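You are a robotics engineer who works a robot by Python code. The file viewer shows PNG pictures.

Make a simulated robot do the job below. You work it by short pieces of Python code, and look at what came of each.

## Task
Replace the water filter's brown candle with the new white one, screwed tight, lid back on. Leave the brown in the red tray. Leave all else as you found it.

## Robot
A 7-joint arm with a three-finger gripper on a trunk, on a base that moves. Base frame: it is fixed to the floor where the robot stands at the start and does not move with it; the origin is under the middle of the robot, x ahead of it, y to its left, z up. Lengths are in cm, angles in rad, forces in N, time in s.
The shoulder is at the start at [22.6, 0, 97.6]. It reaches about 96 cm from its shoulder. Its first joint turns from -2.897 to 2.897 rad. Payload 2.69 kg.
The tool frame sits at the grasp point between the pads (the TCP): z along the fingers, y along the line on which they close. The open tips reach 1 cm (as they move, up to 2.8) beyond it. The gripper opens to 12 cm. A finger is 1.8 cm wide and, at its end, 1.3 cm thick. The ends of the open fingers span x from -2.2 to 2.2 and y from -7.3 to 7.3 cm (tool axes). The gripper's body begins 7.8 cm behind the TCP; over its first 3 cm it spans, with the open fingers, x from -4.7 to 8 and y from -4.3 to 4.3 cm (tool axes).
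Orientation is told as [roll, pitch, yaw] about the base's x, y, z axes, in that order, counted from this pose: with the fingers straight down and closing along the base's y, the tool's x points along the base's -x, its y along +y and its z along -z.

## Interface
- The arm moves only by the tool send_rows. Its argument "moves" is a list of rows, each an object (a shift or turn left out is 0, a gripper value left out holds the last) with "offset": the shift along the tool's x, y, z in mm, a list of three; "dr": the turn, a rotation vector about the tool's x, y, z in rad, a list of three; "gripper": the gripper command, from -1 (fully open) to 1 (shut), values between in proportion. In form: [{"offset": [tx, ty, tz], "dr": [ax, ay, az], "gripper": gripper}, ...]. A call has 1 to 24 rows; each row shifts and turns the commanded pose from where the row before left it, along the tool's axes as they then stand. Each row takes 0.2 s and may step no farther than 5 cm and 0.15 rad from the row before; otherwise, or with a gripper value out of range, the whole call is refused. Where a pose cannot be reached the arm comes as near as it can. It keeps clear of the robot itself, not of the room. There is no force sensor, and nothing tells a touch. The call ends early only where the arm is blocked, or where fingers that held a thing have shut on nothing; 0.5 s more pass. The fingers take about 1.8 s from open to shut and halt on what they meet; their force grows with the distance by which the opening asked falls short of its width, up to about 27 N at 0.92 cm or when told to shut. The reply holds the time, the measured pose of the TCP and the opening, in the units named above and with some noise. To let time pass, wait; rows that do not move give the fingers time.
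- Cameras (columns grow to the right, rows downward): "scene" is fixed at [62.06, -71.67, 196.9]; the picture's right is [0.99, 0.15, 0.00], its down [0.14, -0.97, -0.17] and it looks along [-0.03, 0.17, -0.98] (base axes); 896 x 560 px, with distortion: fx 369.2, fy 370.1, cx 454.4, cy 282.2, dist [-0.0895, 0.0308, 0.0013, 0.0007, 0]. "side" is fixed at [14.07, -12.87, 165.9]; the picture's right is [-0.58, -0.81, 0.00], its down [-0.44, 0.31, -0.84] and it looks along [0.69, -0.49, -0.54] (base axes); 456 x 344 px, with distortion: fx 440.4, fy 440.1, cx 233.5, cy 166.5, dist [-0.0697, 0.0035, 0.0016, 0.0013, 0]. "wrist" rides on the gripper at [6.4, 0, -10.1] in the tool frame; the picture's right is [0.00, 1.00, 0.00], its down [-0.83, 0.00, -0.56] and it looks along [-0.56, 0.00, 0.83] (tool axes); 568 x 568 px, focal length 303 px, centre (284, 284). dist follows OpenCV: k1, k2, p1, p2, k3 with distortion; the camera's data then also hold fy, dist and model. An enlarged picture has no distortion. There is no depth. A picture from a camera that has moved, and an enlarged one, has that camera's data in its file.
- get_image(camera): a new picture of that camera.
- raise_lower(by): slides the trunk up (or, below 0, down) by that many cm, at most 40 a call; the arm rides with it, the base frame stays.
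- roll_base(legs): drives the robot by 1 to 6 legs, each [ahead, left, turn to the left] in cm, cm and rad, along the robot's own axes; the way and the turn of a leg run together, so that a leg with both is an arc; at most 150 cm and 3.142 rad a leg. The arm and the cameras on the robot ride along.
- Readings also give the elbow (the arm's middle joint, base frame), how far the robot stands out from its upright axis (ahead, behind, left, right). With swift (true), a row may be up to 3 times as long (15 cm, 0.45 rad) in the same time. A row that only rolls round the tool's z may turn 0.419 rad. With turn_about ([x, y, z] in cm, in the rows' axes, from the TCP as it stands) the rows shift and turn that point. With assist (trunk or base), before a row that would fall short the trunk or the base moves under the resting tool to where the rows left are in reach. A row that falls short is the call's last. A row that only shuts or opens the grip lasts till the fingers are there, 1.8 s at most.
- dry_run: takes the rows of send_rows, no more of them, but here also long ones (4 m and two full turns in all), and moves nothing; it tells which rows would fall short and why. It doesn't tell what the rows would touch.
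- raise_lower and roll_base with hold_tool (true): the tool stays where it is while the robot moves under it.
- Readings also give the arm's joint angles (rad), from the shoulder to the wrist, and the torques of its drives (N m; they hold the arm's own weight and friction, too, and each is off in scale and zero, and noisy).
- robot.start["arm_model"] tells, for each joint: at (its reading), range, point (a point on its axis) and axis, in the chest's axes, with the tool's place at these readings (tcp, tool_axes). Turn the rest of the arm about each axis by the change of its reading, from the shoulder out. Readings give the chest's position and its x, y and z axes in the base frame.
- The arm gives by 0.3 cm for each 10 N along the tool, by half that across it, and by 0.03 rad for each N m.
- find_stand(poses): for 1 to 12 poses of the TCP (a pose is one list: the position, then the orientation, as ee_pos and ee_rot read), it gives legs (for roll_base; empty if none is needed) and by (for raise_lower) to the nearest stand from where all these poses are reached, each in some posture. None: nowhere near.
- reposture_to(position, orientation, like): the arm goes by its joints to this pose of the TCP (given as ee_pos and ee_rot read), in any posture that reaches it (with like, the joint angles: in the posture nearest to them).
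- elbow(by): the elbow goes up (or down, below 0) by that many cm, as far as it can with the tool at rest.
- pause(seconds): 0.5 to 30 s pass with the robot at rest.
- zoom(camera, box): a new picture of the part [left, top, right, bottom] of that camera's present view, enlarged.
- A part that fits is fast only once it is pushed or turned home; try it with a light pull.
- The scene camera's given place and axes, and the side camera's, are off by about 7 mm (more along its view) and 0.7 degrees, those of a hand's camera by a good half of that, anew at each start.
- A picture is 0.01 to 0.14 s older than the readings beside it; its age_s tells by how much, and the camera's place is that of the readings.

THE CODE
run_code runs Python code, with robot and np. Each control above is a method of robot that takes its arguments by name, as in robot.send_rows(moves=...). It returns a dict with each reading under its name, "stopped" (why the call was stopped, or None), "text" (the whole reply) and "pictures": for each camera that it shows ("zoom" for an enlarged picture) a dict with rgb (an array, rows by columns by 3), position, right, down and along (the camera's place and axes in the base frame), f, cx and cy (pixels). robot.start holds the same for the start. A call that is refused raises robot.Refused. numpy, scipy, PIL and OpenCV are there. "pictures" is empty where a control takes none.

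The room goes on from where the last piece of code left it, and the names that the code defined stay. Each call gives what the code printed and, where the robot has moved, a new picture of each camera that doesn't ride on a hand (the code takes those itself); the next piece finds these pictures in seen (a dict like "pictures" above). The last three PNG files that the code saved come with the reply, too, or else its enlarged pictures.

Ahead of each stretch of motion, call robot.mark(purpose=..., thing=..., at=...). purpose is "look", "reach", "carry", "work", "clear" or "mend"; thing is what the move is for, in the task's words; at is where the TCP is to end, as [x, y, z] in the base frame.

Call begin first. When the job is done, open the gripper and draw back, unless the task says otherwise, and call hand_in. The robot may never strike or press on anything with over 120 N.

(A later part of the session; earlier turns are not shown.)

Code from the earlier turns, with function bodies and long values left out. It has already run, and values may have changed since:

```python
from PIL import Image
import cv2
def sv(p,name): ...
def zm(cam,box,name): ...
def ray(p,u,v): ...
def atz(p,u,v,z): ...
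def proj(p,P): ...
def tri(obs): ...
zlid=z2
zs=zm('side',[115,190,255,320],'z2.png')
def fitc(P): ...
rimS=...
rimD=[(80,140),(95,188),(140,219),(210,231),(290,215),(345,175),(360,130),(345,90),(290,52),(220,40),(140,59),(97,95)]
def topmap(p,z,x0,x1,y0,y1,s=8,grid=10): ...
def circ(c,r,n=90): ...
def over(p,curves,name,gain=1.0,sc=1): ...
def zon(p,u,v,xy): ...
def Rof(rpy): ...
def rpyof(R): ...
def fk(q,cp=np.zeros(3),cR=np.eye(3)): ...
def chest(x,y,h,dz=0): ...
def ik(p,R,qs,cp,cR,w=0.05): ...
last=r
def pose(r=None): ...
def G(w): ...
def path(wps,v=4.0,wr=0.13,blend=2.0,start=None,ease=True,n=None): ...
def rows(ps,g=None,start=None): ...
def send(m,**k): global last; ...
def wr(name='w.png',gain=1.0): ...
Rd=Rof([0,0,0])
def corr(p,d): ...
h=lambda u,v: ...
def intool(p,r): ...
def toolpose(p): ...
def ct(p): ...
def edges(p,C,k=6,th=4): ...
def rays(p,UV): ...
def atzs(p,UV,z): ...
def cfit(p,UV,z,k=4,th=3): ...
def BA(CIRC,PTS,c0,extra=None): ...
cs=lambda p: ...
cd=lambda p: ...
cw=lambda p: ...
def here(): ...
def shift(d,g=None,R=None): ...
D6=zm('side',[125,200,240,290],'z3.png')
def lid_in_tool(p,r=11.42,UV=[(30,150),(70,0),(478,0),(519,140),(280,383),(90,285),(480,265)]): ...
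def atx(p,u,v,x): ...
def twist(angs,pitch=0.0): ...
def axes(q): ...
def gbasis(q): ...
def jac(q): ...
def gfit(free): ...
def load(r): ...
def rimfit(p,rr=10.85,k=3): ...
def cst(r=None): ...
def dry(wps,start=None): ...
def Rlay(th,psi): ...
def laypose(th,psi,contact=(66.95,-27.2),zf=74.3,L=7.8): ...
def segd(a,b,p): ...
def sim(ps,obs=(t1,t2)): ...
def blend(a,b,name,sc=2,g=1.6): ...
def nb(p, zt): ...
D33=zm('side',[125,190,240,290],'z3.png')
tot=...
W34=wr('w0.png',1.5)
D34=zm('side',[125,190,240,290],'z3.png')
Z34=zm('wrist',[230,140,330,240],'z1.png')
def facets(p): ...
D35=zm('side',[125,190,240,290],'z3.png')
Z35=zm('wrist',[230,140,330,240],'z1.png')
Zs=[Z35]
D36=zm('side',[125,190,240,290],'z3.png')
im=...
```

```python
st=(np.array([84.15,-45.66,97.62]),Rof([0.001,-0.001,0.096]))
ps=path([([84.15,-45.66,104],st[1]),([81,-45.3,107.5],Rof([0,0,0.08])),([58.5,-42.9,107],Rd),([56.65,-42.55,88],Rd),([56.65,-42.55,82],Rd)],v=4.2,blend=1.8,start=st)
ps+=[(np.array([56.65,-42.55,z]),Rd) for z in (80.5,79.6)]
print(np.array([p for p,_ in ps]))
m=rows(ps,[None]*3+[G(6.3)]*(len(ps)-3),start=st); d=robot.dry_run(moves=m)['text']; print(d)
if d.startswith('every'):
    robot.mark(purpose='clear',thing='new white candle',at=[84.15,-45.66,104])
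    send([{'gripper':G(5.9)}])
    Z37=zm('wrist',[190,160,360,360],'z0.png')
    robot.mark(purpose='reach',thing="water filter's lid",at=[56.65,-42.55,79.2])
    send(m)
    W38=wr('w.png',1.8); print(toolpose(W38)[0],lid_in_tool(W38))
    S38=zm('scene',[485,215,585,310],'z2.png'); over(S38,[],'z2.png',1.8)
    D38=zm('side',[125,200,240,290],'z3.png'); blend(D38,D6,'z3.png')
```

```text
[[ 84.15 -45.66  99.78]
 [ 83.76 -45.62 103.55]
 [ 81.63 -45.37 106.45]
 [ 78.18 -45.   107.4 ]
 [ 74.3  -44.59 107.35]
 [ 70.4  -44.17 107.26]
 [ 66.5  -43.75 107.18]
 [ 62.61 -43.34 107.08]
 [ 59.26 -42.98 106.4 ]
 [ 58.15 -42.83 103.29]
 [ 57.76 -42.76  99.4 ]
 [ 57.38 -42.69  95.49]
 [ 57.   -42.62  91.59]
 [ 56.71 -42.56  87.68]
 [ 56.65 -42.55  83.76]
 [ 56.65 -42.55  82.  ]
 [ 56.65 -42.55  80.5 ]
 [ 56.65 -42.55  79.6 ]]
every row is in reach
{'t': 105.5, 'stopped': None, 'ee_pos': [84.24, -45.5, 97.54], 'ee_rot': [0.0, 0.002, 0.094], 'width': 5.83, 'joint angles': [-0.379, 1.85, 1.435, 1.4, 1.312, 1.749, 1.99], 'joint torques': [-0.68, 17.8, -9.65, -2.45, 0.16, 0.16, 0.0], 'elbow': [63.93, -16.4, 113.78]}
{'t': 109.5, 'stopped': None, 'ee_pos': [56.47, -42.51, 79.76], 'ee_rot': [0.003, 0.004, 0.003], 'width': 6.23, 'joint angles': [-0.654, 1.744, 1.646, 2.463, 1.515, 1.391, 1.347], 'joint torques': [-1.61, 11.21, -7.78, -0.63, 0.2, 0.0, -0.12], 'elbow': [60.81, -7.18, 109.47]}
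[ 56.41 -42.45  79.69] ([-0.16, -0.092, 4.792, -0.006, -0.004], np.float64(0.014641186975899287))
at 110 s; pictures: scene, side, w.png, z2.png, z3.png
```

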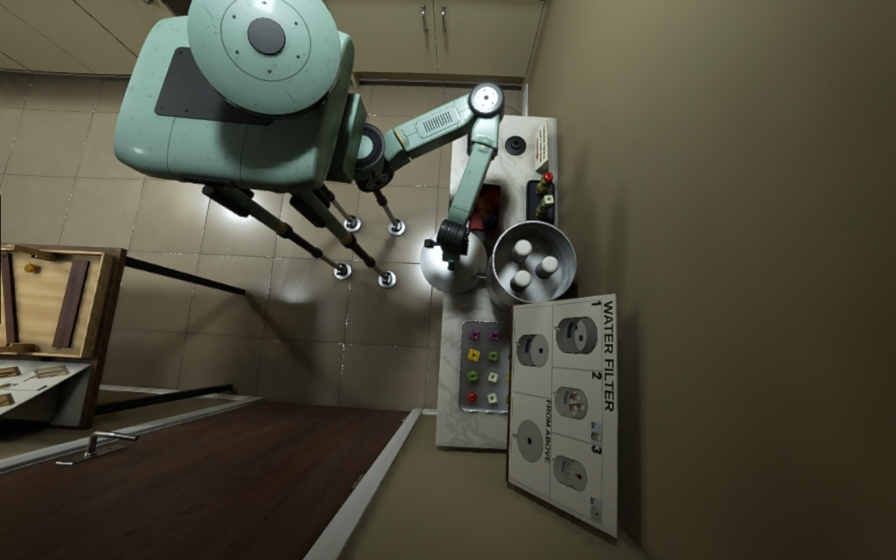

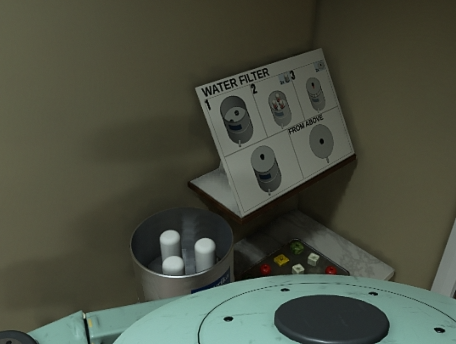

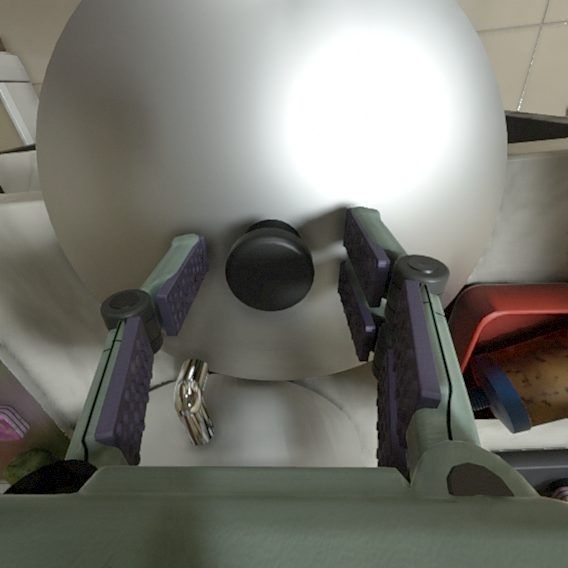

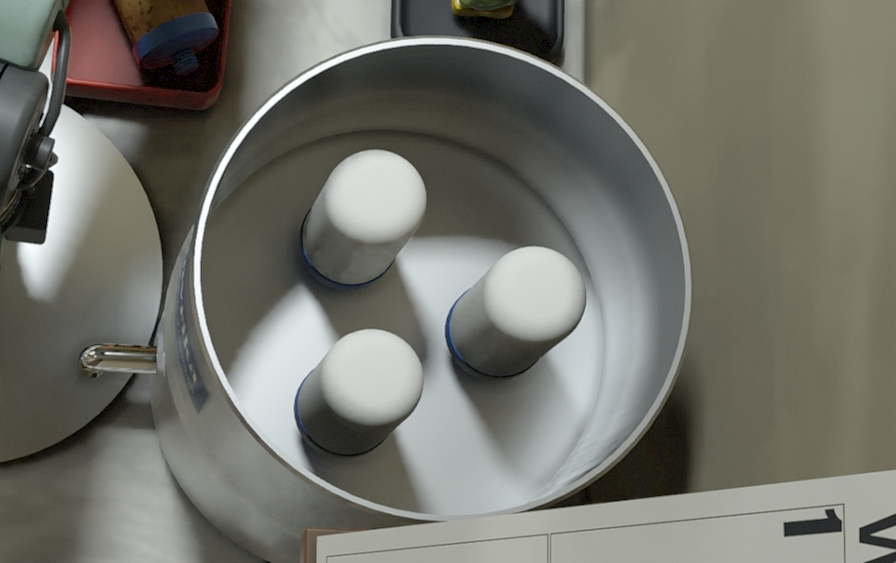

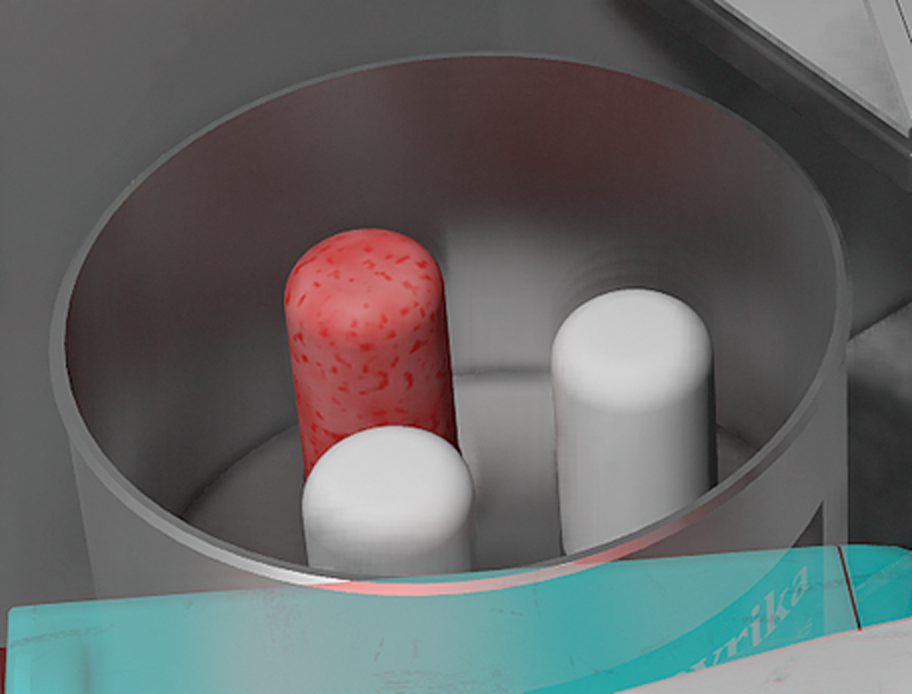

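```python
send([{'offset':[-0.8,-0.9,4.2],'gripper':G(4.8)},{'gripper':1}])
W39=wr('w0.png',1.8); lt=lid_in_tool(W39); print(toolpose(W39)[0],lt)
st=((toolpose(W39)[0]+pose()[0])/2,pose()[1]); Rc=st[1]; zz=st[0][2]+0.6
pre=[(np.array(p),Rc) for p in [st[0]+[-0.1,-0.05,0.45],[55.9,-43.1,zz],[54.9,-43.9,zz],[53.6,-45.0,zz],[52.4,-46.4,zz],[51.8,-47.5,zz+0.05],[51.7,-47.9,zz+0.6],[51.7,-48,zz+2.2],[51.7,-48,zz+4.8]]]
ps=pre+path([([52,-48,109.5],Rc),([66,-45.6,110.5],Rc),([78.6,-45.95,110.2],Rc)],v=3.9,blend=2.5,start=pre[-1],ease=False)
ps=ps[:-1]+[(np.array(p),Rc) for p in [[77.4,-45.9,110.0],[78.7,-46.0,109.3],[79.1,-46.03,108.5],[79.15,-46.03,108.0]]]
print(np.array([p for p,_ in ps]),len(ps))
m=rows(ps,start=st); d=robot.dry_run(moves=rows(ps[1::2]+[ps[-1]],start=st))['text']; print(d)
if d.startswith('every') and 3.4<last['width']<3.9 and abs(lt[0][3])<0.03 and abs(lt[0][4])<0.03:
    robot.mark(purpose='carry',thing="water filter's lid",at=[79.15,-46.03,106.3])
    k=len(m)-24
    if k>0:
        # thin out the slow rows so that the carry is one flowing call
        drop=[1,len(ps)-2,3,6,7][:k]; print('drop',drop)
        ps2=[p for i,p in enumerate(ps) if i not in drop]; m=rows(ps2,start=st); print(max(np.linalg.norm(x['offset']) for x in m))
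```

```text
{'t': 110.8, 'stopped': None, 'ee_pos': [56.51, -42.6, 79.12], 'ee_rot': [0.001, 0.004, 0.005], 'width': 3.69, 'joint angles': [-0.651, 1.738, 1.66, 2.457, 1.529, 1.386, 1.347], 'joint torques': [-1.24, 10.48, -7.61, -1.03, 0.3, -0.09, -0.07], 'elbow': [61.09, -7.03, 109.43]}
[ 56.56 -42.5   79.22] ([-0.097, -0.005, 4.377, -0.005, 0.0], np.float64(0.01607361625759611))
[[ 56.43 -42.6   79.62]
 [ 55.9  -43.1   79.77]
 [ 54.9  -43.9   79.77]
 [ 53.6  -45.    79.77]
 [ 52.4  -46.4   79.77]
 [ 51.8  -47.5   79.82]
 [ 51.7  -47.9   80.37]
 [ 51.7  -48.    81.97]
 [ 51.7  -48.    84.57]
 [ 51.74 -48.    88.27]
 [ 51.79 -48.    91.97]
 [ 51.83 -48.    95.67]
 [ 51.88 -48.    99.36]
 [ 51.93 -48.   103.06]
 [ 52.14 -47.97 106.6 ]
 [ 53.52 -47.74 109.02]
 [ 56.61 -47.21 109.8 ]
 [ 60.22 -46.59 110.09]
 [ 63.86 -46.02 110.32]
 [ 67.52 -45.72 110.42]
 [ 71.21 -45.75 110.37]
 [ 74.9  -45.85 110.29]
 [ 77.4  -45.9  110.  ]
 [ 78.7  -46.   109.3 ]
 [ 79.1  -46.03 108.5 ]
 [ 79.15 -46.03 108.  ]] 26
every row is in reach
drop [1, 24]
36.98409142354564
at 111 s; pictures: scene, side, w0.png
```

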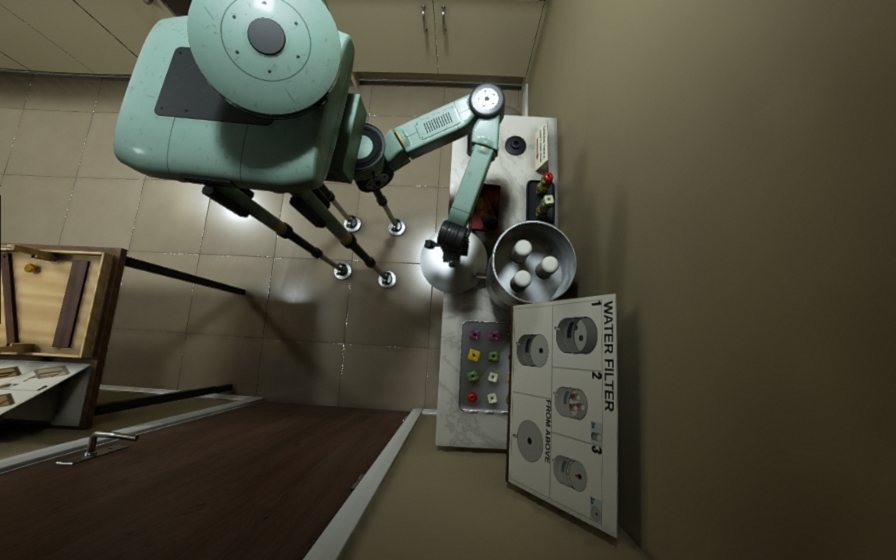

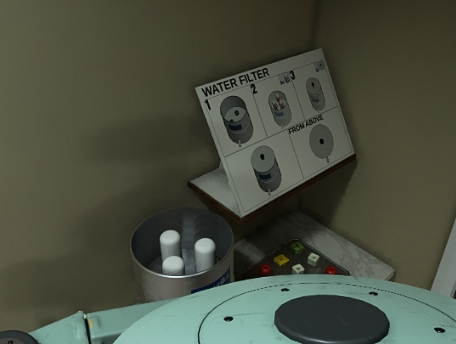

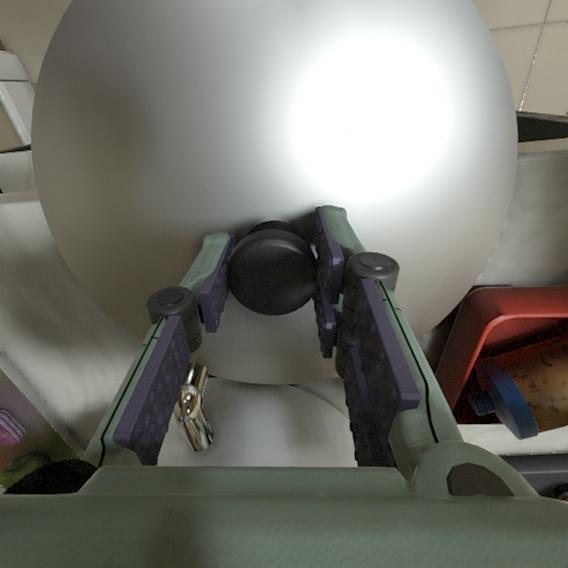

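```python
send(m)
W40=wr('w0.png',1.8); lt=lid_in_tool(W40); print(toolpose(W40)[0],rpyof(toolpose(W40)[1]).round(4).tolist(),lt)
T=(toolpose(W40)[0]+pose()[0])/2; Lc=T+pose()[1]@np.array(lt[0][:3]); print('lid by arm',Lc)
S40=zm('scene',[465,205,595,325],'z2.png'); D40=zm('side',[115,190,255,320],'z3.png')
for nm,q,q0_,U in (('scene',cs(S40),cs(zlid),rimS),('side',cd(D40),cd(zs),rimD)):
    a0=cfit(q0_,U,102.1); UV=proj(q,circ([79.3,-46.03,Lc[2]+0.16],11.42,12)); a1=cfit(q,UV,Lc[2]+0.16,k=6)
    print(nm,'seated',a0[:2],'now',a1[:2],len(a1[3]))
over(cs(S40),[circ([79.31,-46.02,Lc[2]+0.16],11.42,120)],'z2.png',1.5); over(cd(D40),[circ([79.31,-46.02,Lc[2]+0.16],11.42,120)],'z3.png',1.8,2)
```

```text
{'t': 116.0, 'stopped': None, 'ee_pos': [79.27, -46.19, 107.93], 'ee_rot': [0.003, 0.006, 0.003], 'width': 3.69, 'joint angles': [-0.368, 1.953, 1.26, 1.396, 1.223, 1.927, 1.991], 'joint torques': [-0.9, 17.97, -9.63, -2.76, 0.19, -0.02, -0.12], 'elbow': [62.83, -17.55, 118.15]}
[ 79.3  -46.16 107.96] [0.0029, 0.0058, 0.0076] ([-0.104, 0.012, 4.372, -0.004, -0.003], np.float64(0.009703133221734588))
lid by arm [ 79.36 -46.15 103.57]
scene seated (array([ 79.31, -46.02]), np.float64(11.4293004277385)) now (array([ 79.41, -46.13]), np.float64(11.438255558896726)) 88
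side seated (array([ 79.32, -46.04]), np.float64(11.427840833283232)) now (array([ 79.37, -46.11]), np.float64(11.488893077990774)) 108
at 116 s; pictures: scene, side, w0.png, z2.png, z3.png
```

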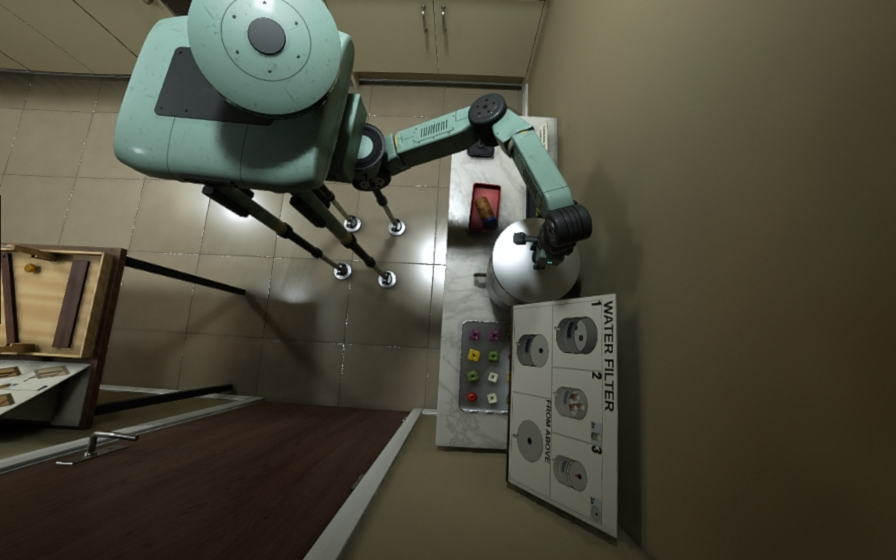

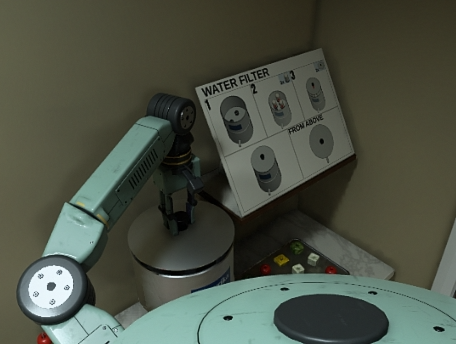

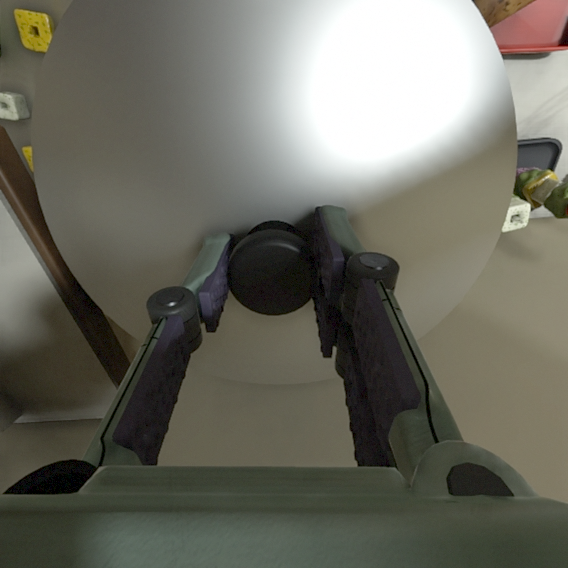

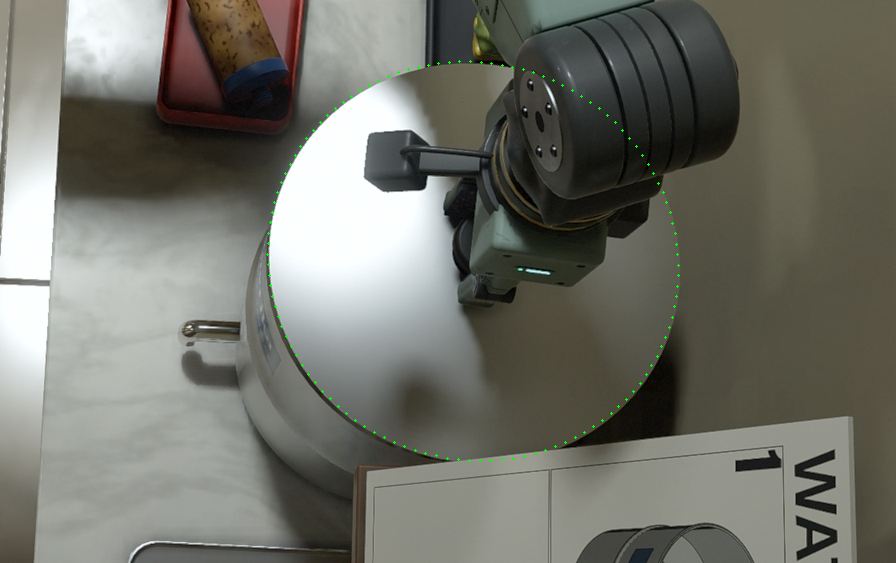

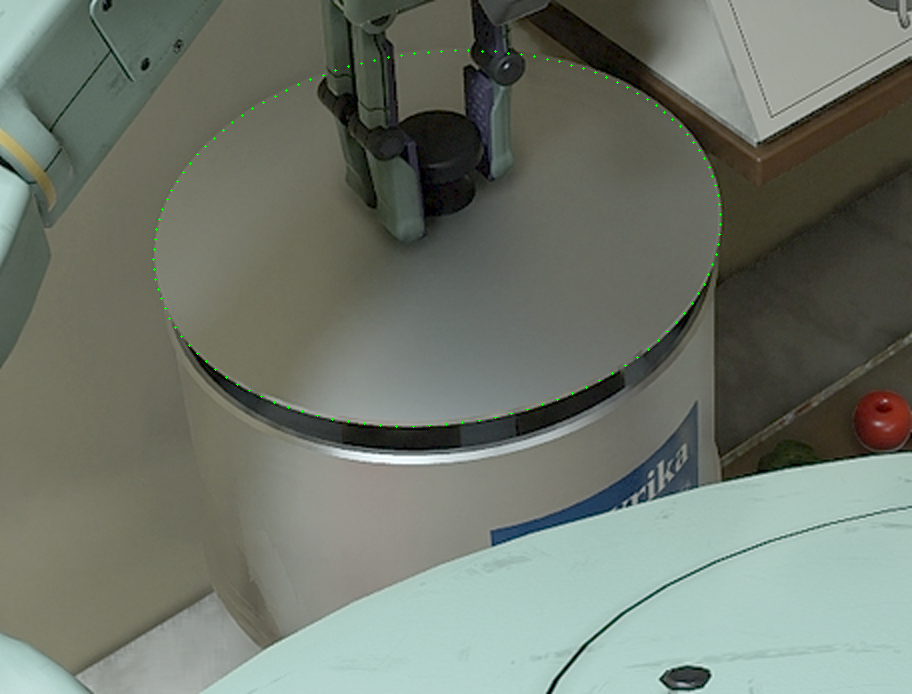

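```python
send([shift([-0.1,0.11,-0.4]),shift([0,0,-0.6]),shift([0,0,-0.5]),shift([0,0,-0.4])]); print(load(last))
W41=wr('w0.png',1.8); lt=lid_in_tool(W41); T=(toolpose(W41)[0]+pose()[0])/2; print(lt,'lid by arm',T+pose()[1]@np.array(lt[0][:3]))
D41=zm('side',[115,190,255,320],'z3.png'); blend(D41,zs,'z3.png')
```

```text
{'t': 117.2, 'stopped': None, 'ee_pos': [79.16, -46.11, 106.28], 'ee_rot': [0.001, 0.002, 0.005], 'width': 3.69, 'joint angles': [-0.389, 1.927, 1.267, 1.445, 1.236, 1.901, 1.976], 'joint torques': [-1.13, 16.03, -8.74, -1.85, -0.16, 0.39, -0.01], 'elbow': [62.95, -16.57, 117.27]}
[-1.76  0.87 -1.2  -0.02  0.06 -0.05]
([-0.089, 0.019, 4.377, -0.003, -0.003], np.float64(0.009921576036659234)) lid by arm [ 79.24 -45.99 101.97]
at 117 s; pictures: scene, side, w0.png, z3.png
```

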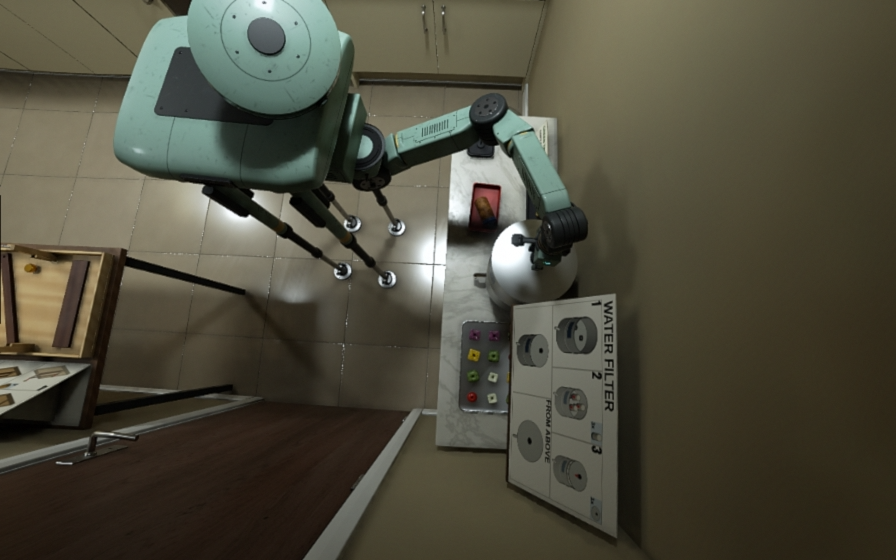

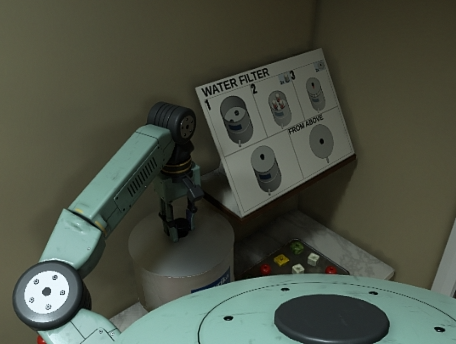

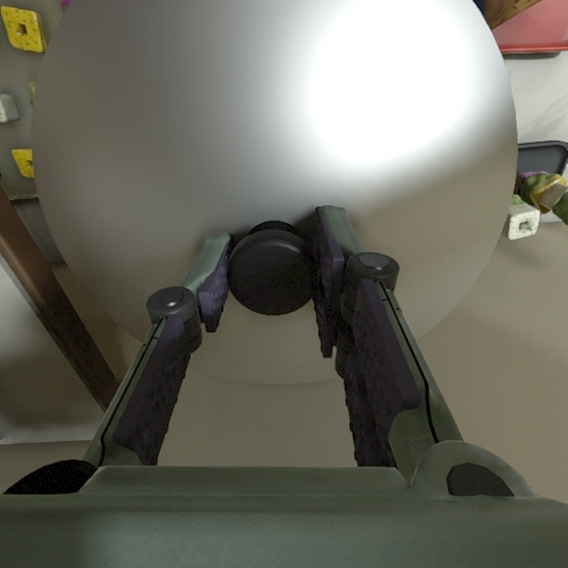

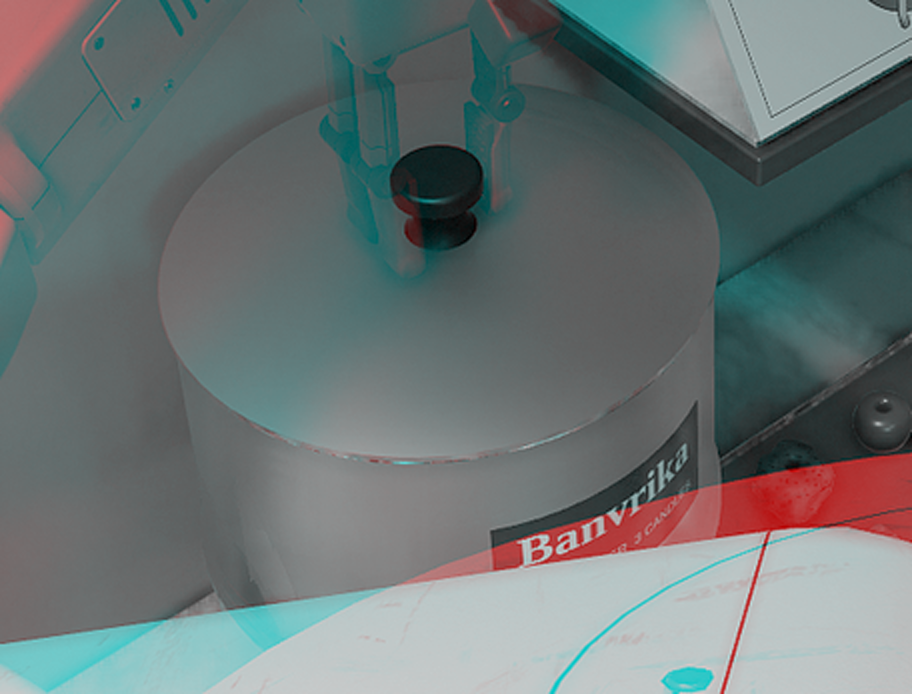

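```python
st=(T,pose()[1])
ps=path([(T+[0,0,5],st[1]),([74,-45.5,113.5],st[1]),([56,-44,114.5],st[1])],v=4.0,blend=1.2,start=st)
m=[{'gripper':G(6.5)}]+rows(ps,-1.0,start=st); d=robot.dry_run(moves=m)['text']; print(d)
if d.startswith('every'):
    robot.mark(purpose='clear',thing="water filter's lid",at=[56,-44,114.5])
    send(m)
    F1=zm('scene',[465,205,595,325],'z1.png'); print(cfit(cs(F1),rimS,102.1)[:2],cfit(cs(zlid),rimS,102.1)[:2])
    F2=zm('scene',[440,100,590,250],'z2.png')
    F3=zm('side',[115,190,255,320],'z3.png'); over(F3,[],'z3.png',1.8,2)
    Wf=robot.get_image(camera='wrist')['pictures']['wrist']; over(Wf,[],'z3.png',1.6,2)
```

```text
every row is in reach
{'t': 120.2, 'stopped': None, 'ee_pos': [56.11, -44.05, 114.29], 'ee_rot': [0.002, 0.001, 0.002], 'width': 11.96, 'joint angles': [-0.611, 2.089, 0.867, 1.95, 0.782, 1.916, 1.464], 'joint torques': [-0.79, 9.12, -6.3, -5.18, 0.12, 0.1, -0.02], 'elbow': [56.94, -11.03, 123.21]}
(array([ 79.27, -45.95]), np.float64(11.431578403776417)) (array([ 79.31, -46.02]), np.float64(11.4293004277385))
at 120 s; pictures: scene, side, z1.png, z2.png, z3.png
```

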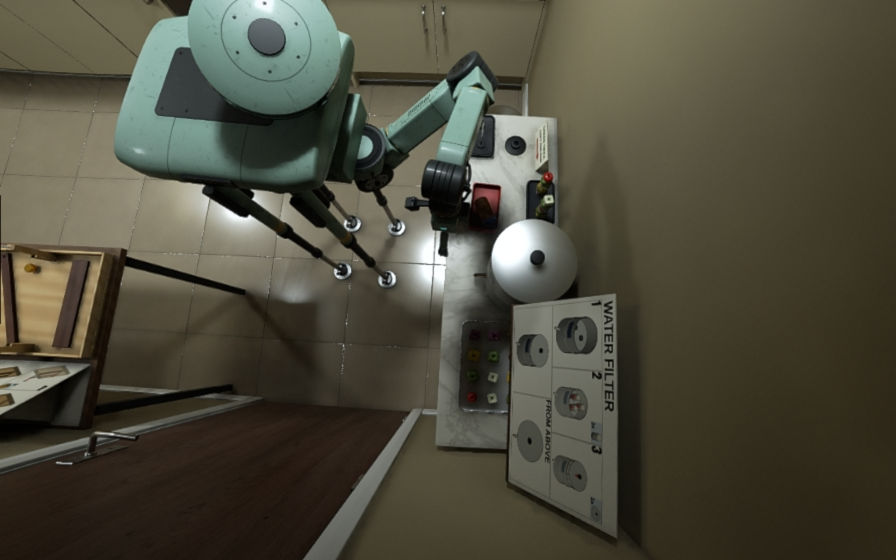

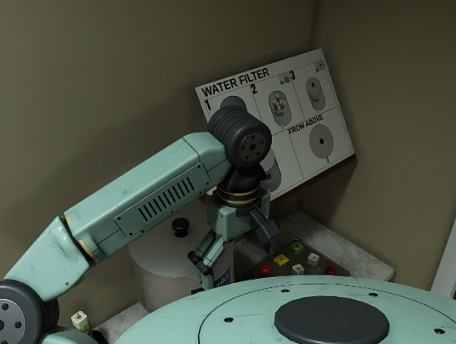

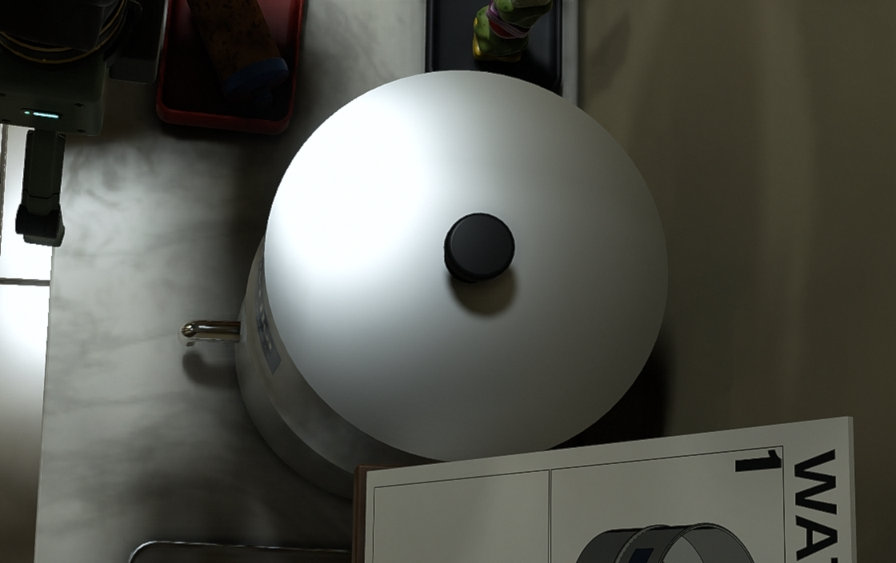

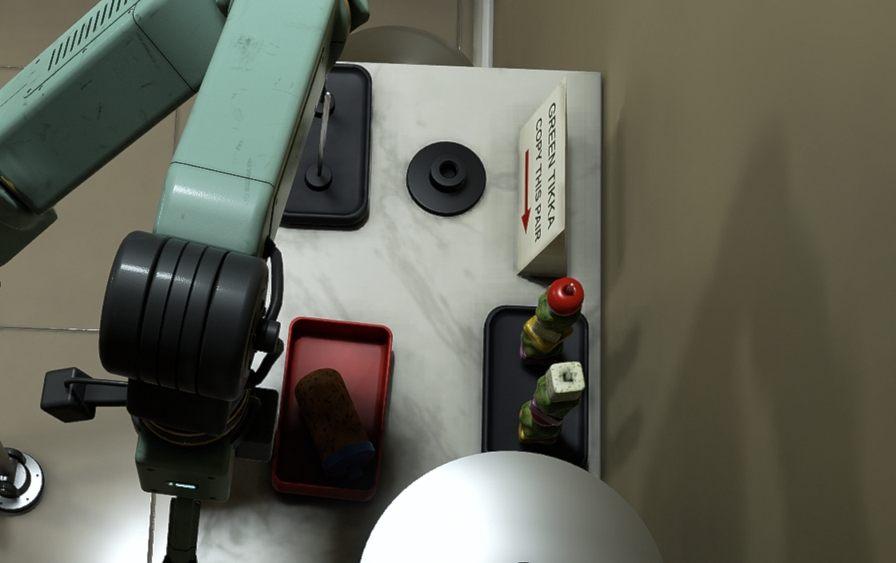

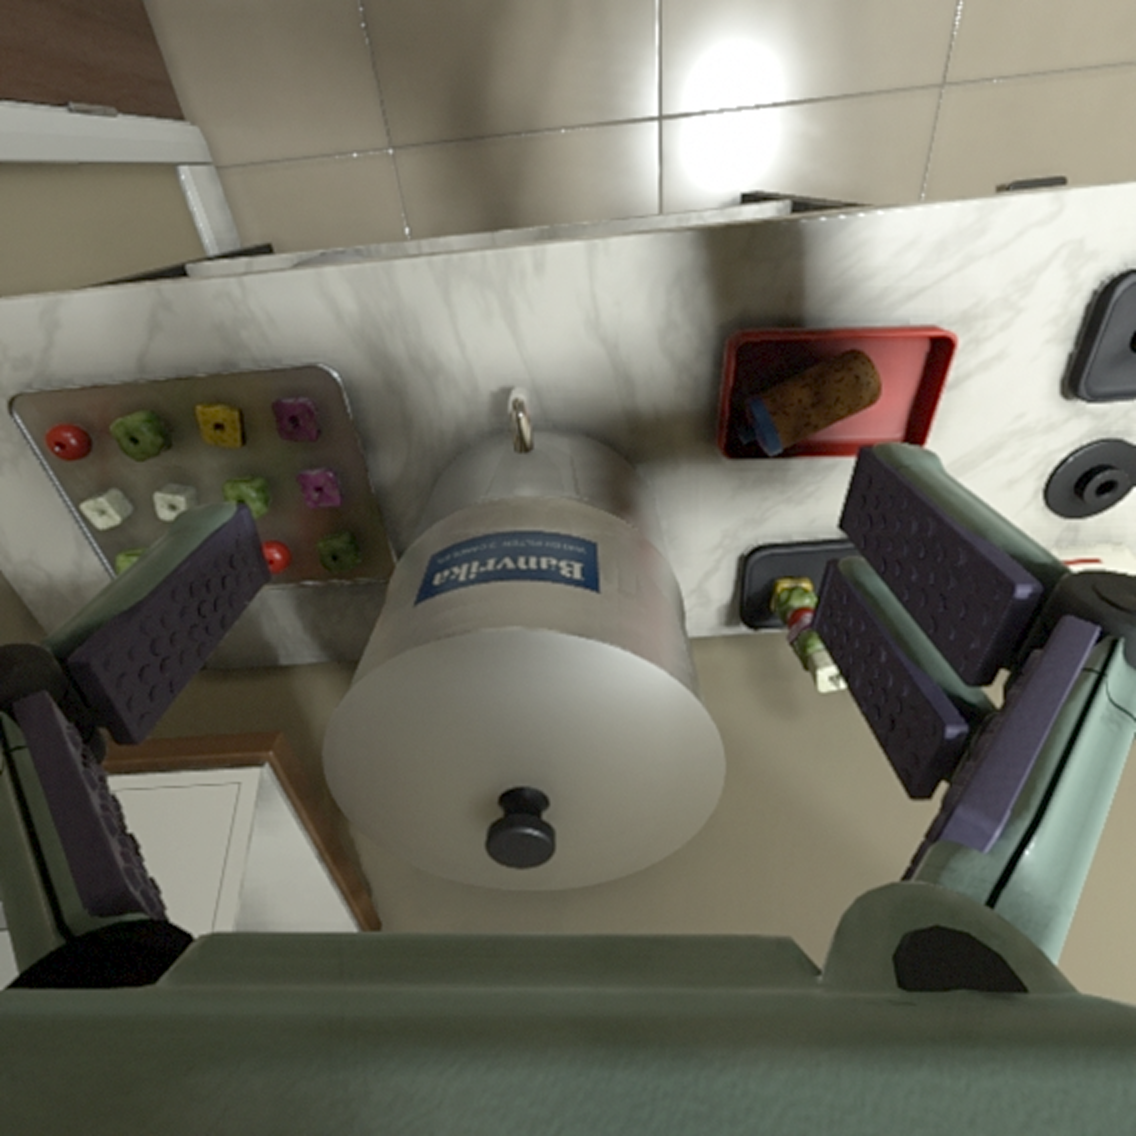

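Request:
hand_in()

```text
Handed in.
```

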